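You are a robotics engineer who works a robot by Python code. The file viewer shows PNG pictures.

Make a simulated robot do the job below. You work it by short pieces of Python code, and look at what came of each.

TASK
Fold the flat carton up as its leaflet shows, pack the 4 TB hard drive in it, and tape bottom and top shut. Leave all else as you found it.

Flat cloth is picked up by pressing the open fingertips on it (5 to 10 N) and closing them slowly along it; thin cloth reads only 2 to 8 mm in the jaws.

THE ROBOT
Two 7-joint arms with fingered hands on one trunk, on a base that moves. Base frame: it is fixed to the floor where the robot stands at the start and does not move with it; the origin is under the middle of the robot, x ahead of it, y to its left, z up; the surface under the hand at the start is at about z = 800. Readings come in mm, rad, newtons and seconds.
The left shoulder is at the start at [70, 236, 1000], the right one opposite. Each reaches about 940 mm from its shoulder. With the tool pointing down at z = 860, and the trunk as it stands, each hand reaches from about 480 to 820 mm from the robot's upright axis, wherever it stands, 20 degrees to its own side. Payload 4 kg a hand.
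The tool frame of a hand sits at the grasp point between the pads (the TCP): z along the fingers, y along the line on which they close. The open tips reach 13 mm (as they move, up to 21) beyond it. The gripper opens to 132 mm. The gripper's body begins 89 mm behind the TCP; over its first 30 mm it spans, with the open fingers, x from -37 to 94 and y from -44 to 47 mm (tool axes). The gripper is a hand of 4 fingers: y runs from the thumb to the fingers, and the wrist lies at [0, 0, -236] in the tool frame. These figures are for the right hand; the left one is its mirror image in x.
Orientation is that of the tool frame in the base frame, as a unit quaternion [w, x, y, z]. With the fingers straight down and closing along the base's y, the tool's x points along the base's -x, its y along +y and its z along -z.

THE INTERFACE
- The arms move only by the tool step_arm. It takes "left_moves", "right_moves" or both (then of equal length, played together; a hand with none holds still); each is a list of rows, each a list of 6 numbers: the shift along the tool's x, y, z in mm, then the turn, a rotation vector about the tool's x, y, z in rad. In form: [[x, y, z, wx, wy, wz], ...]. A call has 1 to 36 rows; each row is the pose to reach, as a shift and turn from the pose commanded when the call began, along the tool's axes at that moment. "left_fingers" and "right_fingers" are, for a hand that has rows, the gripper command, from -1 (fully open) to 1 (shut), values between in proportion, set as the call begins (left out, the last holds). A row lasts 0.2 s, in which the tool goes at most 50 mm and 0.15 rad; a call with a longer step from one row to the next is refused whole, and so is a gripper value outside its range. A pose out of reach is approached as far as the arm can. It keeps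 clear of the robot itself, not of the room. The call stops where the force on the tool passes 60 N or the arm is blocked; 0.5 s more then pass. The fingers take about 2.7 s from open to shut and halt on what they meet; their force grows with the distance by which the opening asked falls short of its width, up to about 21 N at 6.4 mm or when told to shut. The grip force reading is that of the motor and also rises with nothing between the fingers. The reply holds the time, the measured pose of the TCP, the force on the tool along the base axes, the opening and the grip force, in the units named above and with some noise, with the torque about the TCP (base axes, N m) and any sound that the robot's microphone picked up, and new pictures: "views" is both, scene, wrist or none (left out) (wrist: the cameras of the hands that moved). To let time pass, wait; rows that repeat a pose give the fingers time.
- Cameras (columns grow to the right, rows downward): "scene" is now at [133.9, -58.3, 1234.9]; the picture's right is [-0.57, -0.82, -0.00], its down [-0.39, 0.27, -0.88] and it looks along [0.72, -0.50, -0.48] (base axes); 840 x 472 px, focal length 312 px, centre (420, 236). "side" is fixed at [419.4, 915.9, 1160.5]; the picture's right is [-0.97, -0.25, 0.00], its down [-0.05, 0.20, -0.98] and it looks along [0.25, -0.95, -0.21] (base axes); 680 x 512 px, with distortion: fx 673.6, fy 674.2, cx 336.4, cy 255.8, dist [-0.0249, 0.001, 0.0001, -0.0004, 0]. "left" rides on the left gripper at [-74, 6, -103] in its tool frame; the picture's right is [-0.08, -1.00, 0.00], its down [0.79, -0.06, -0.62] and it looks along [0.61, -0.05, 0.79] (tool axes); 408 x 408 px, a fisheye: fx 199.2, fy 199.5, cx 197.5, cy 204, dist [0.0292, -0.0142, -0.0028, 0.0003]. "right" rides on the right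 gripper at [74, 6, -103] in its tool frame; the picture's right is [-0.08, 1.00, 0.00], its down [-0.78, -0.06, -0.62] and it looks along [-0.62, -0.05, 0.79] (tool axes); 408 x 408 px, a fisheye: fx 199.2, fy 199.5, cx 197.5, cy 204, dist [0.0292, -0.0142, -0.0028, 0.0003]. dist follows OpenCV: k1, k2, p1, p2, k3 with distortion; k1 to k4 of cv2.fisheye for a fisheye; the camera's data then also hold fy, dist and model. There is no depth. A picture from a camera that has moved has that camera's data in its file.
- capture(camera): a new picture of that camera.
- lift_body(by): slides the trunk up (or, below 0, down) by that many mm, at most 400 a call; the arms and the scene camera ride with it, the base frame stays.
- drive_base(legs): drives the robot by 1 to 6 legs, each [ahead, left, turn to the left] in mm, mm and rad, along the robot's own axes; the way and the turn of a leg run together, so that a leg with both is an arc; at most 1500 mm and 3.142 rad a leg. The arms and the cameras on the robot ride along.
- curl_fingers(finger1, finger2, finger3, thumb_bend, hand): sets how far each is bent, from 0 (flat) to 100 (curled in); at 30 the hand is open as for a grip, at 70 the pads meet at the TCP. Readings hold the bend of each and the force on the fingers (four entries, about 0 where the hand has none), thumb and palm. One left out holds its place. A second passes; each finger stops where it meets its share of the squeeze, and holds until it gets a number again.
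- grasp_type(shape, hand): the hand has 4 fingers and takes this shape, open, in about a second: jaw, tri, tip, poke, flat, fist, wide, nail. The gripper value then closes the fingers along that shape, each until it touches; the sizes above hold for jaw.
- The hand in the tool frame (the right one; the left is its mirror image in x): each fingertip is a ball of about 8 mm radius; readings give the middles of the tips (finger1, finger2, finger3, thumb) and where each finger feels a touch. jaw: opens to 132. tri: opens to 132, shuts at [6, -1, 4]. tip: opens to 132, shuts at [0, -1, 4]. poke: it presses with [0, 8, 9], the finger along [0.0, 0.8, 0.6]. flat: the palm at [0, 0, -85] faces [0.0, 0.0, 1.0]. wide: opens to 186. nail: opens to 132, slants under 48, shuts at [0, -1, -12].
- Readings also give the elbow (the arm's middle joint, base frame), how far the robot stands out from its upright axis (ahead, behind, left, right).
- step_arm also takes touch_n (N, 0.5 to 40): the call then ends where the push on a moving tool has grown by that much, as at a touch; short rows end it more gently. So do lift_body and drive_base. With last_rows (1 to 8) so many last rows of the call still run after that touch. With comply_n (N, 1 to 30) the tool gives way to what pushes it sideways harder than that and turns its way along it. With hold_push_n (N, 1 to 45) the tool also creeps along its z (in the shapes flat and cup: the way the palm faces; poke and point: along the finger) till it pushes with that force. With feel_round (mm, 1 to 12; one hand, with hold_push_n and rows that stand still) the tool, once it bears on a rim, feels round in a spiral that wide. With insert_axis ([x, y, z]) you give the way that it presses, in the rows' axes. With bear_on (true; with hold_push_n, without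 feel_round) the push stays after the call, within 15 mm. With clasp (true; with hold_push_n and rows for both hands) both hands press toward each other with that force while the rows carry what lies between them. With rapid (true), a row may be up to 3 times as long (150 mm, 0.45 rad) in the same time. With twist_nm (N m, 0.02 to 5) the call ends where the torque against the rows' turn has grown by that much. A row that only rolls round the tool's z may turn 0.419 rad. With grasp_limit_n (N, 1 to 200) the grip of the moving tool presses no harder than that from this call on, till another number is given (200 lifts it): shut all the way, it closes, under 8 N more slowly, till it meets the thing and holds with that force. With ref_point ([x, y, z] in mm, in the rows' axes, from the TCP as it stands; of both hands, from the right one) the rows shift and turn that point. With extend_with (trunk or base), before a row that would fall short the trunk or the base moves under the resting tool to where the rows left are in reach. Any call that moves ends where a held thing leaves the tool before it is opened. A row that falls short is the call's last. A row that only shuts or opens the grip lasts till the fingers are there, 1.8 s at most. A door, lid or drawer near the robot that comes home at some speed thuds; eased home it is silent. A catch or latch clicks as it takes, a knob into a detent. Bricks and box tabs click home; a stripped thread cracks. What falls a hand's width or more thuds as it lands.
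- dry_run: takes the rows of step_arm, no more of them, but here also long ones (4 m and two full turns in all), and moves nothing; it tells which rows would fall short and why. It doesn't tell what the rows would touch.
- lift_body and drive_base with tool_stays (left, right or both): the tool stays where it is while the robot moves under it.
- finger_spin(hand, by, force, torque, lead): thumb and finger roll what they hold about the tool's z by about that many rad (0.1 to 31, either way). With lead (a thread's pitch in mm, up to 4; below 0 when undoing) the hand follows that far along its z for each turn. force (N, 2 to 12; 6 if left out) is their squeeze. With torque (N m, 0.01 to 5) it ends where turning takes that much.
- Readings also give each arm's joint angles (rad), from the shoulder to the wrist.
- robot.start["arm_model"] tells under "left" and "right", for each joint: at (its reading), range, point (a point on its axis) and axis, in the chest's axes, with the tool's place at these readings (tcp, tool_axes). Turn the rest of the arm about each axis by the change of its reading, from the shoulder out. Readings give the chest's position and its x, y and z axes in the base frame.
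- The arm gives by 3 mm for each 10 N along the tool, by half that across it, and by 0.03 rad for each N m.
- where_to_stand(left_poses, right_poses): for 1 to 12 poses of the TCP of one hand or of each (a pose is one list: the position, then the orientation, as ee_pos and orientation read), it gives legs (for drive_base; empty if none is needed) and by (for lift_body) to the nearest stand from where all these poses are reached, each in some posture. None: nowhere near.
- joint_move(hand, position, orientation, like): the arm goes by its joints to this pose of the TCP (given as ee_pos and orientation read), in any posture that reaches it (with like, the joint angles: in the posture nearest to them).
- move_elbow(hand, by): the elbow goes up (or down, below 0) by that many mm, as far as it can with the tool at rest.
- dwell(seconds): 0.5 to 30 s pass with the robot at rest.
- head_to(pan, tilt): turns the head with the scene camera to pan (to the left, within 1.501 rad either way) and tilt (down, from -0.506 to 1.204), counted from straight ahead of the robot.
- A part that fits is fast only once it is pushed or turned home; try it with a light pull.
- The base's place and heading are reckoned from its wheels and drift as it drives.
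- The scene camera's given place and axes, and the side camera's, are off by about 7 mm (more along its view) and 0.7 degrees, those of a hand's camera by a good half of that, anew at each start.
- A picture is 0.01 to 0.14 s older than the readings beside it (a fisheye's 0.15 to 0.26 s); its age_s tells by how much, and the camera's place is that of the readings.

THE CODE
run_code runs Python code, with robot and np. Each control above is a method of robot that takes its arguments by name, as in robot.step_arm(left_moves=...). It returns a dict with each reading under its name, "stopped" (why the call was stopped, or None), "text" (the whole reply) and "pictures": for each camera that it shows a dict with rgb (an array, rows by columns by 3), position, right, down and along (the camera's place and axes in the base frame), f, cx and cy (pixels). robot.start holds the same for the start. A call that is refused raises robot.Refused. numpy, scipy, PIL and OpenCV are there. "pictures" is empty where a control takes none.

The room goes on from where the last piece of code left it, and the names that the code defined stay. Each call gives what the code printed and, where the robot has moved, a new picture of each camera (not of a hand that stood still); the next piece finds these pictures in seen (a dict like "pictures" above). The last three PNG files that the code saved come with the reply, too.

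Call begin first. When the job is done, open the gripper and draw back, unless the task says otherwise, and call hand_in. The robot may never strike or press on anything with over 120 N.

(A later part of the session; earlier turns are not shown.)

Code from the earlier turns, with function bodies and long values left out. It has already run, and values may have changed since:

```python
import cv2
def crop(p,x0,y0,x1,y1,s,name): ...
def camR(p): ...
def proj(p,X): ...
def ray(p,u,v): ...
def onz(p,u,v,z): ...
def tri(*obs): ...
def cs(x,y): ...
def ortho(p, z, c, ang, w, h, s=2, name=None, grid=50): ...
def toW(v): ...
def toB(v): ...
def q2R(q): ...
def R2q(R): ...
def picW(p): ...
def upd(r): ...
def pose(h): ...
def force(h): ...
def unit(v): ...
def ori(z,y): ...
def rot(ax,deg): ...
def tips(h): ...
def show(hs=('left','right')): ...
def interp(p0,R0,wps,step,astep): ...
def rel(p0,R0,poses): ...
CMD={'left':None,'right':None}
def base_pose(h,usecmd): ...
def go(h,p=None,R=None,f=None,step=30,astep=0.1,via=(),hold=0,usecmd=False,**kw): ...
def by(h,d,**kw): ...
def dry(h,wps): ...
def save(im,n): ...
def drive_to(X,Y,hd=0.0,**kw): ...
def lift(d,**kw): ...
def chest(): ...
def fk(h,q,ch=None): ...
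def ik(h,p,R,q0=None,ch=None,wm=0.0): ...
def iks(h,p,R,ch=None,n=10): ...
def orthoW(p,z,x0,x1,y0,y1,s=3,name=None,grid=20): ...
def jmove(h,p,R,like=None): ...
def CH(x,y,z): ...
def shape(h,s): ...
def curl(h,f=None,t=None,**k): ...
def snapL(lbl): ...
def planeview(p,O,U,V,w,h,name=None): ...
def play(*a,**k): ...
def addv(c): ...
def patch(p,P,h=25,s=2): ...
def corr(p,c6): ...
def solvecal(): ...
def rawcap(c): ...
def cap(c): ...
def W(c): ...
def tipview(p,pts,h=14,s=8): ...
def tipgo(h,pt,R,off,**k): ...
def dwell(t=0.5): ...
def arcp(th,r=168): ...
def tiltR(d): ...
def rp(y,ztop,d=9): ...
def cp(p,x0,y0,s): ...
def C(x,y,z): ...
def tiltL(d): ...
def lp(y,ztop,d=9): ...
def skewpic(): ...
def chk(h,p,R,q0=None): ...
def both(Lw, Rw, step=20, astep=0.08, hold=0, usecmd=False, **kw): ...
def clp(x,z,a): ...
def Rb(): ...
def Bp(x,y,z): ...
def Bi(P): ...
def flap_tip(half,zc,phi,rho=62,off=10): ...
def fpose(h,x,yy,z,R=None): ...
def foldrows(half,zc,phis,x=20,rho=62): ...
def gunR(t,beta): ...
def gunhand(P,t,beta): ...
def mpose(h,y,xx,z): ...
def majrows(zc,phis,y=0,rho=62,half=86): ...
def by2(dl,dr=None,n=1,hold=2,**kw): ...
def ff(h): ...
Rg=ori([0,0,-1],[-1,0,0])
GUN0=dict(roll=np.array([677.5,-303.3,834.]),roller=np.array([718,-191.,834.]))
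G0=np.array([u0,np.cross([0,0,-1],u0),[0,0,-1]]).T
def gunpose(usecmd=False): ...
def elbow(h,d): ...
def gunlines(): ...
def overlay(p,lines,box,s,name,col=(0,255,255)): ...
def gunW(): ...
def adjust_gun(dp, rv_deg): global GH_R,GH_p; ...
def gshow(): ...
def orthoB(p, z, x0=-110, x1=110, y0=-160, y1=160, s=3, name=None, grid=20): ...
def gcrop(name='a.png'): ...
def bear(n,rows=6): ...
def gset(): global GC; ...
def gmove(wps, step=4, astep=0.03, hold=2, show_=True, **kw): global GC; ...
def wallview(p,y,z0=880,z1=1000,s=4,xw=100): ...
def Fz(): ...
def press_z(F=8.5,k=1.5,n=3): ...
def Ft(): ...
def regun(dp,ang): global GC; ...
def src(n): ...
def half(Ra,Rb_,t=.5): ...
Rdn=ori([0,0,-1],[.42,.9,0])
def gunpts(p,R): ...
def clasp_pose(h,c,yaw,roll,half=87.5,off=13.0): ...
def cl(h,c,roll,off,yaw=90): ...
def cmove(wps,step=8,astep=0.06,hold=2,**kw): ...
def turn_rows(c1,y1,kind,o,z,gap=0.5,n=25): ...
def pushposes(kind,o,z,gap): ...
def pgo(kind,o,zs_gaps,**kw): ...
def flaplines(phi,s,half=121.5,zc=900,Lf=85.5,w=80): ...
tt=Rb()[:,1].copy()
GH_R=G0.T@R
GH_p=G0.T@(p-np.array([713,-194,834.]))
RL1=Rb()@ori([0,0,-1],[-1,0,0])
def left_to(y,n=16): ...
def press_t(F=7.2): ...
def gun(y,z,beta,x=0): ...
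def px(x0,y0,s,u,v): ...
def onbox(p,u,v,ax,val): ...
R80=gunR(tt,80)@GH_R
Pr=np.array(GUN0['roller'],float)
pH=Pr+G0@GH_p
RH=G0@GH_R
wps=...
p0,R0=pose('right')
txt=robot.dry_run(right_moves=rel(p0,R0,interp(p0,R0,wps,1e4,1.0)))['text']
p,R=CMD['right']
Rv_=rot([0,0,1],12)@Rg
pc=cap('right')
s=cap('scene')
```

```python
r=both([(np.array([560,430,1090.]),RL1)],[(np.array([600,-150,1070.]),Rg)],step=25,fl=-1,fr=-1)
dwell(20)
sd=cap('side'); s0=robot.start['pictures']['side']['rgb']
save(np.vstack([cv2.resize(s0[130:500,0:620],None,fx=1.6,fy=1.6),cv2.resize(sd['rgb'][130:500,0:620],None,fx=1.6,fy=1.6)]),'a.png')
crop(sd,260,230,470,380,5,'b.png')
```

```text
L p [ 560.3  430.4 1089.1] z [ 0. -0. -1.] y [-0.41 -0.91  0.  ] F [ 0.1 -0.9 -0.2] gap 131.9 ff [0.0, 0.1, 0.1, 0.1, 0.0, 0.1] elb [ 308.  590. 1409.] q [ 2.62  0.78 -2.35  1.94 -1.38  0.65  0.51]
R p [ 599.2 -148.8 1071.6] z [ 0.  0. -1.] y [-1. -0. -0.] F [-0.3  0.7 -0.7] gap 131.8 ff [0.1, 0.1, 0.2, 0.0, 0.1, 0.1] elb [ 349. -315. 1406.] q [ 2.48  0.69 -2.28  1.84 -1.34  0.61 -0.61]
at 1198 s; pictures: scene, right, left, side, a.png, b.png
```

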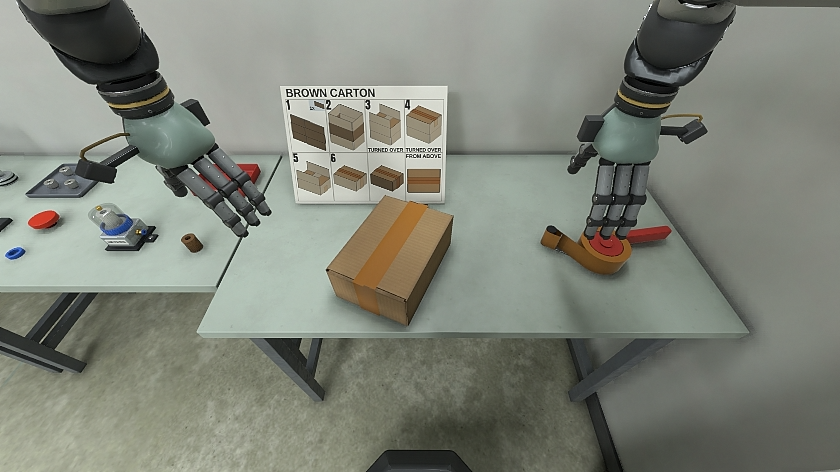

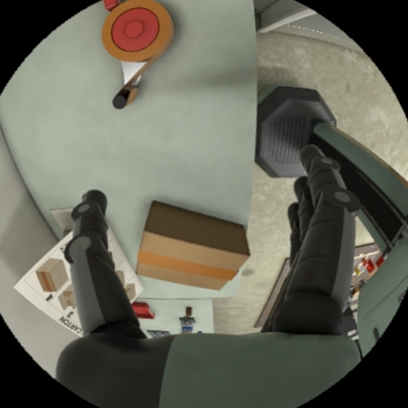

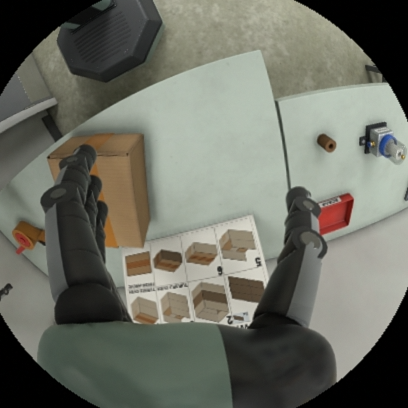

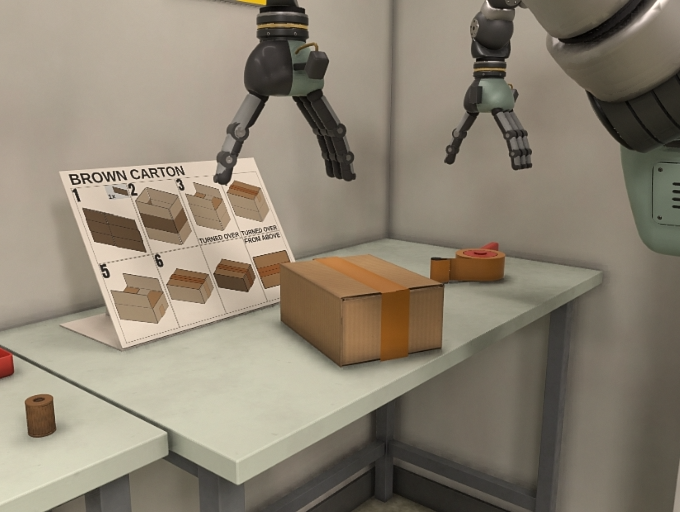

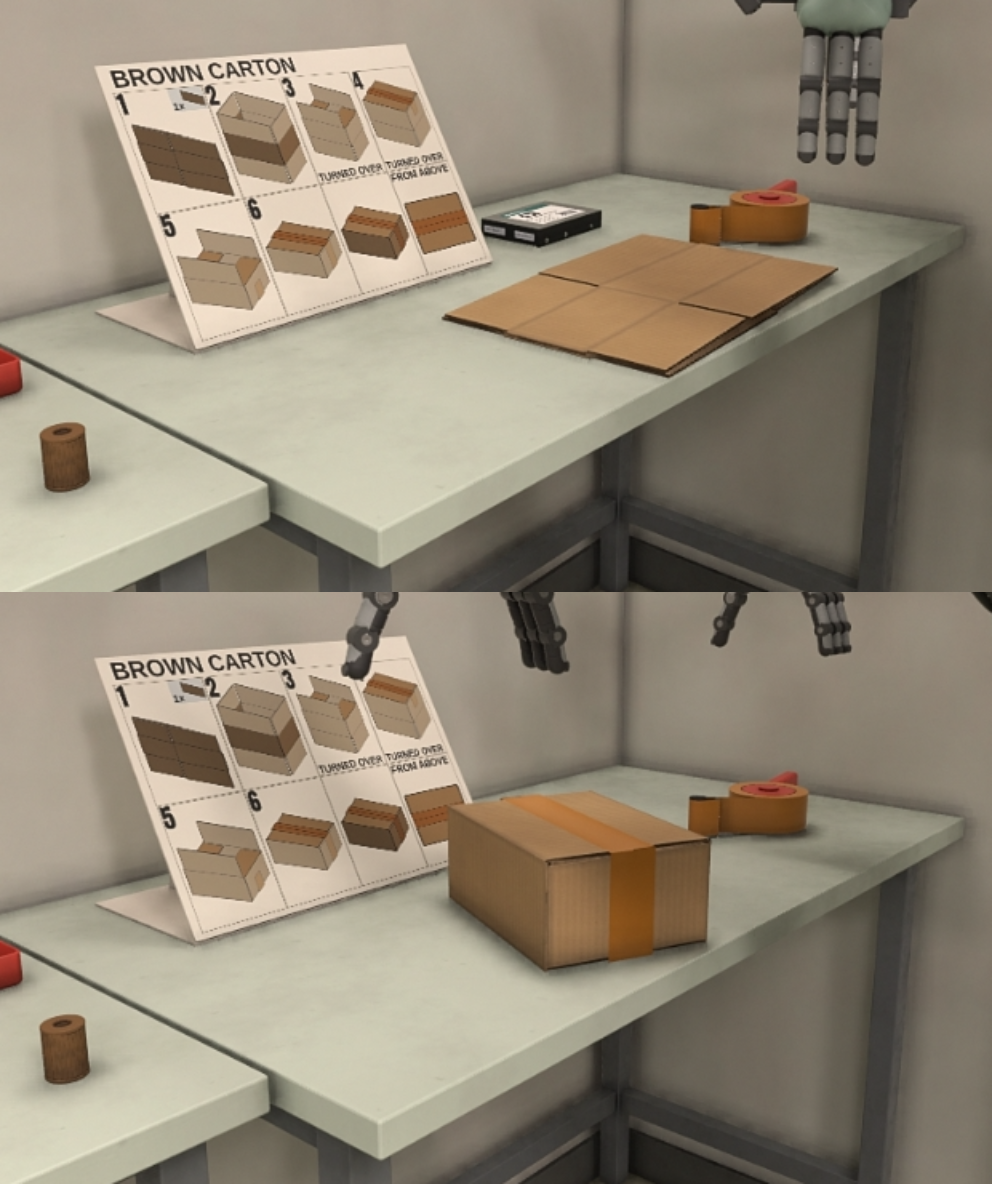

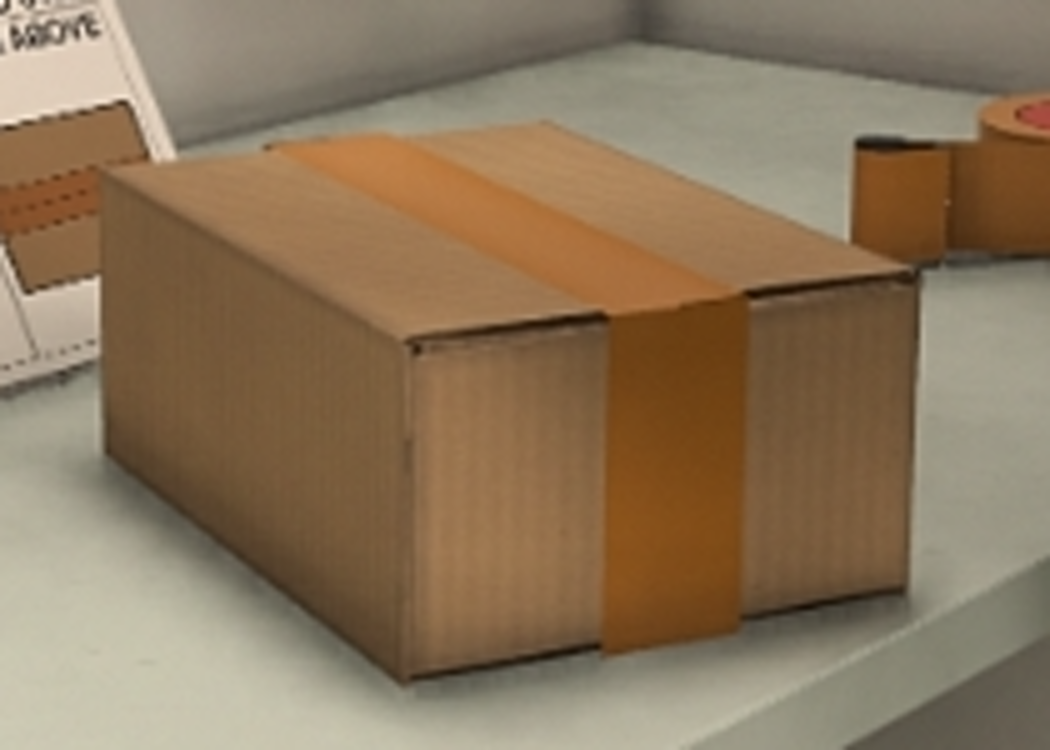

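Request:
hand_in()

```text
Handed in.
```

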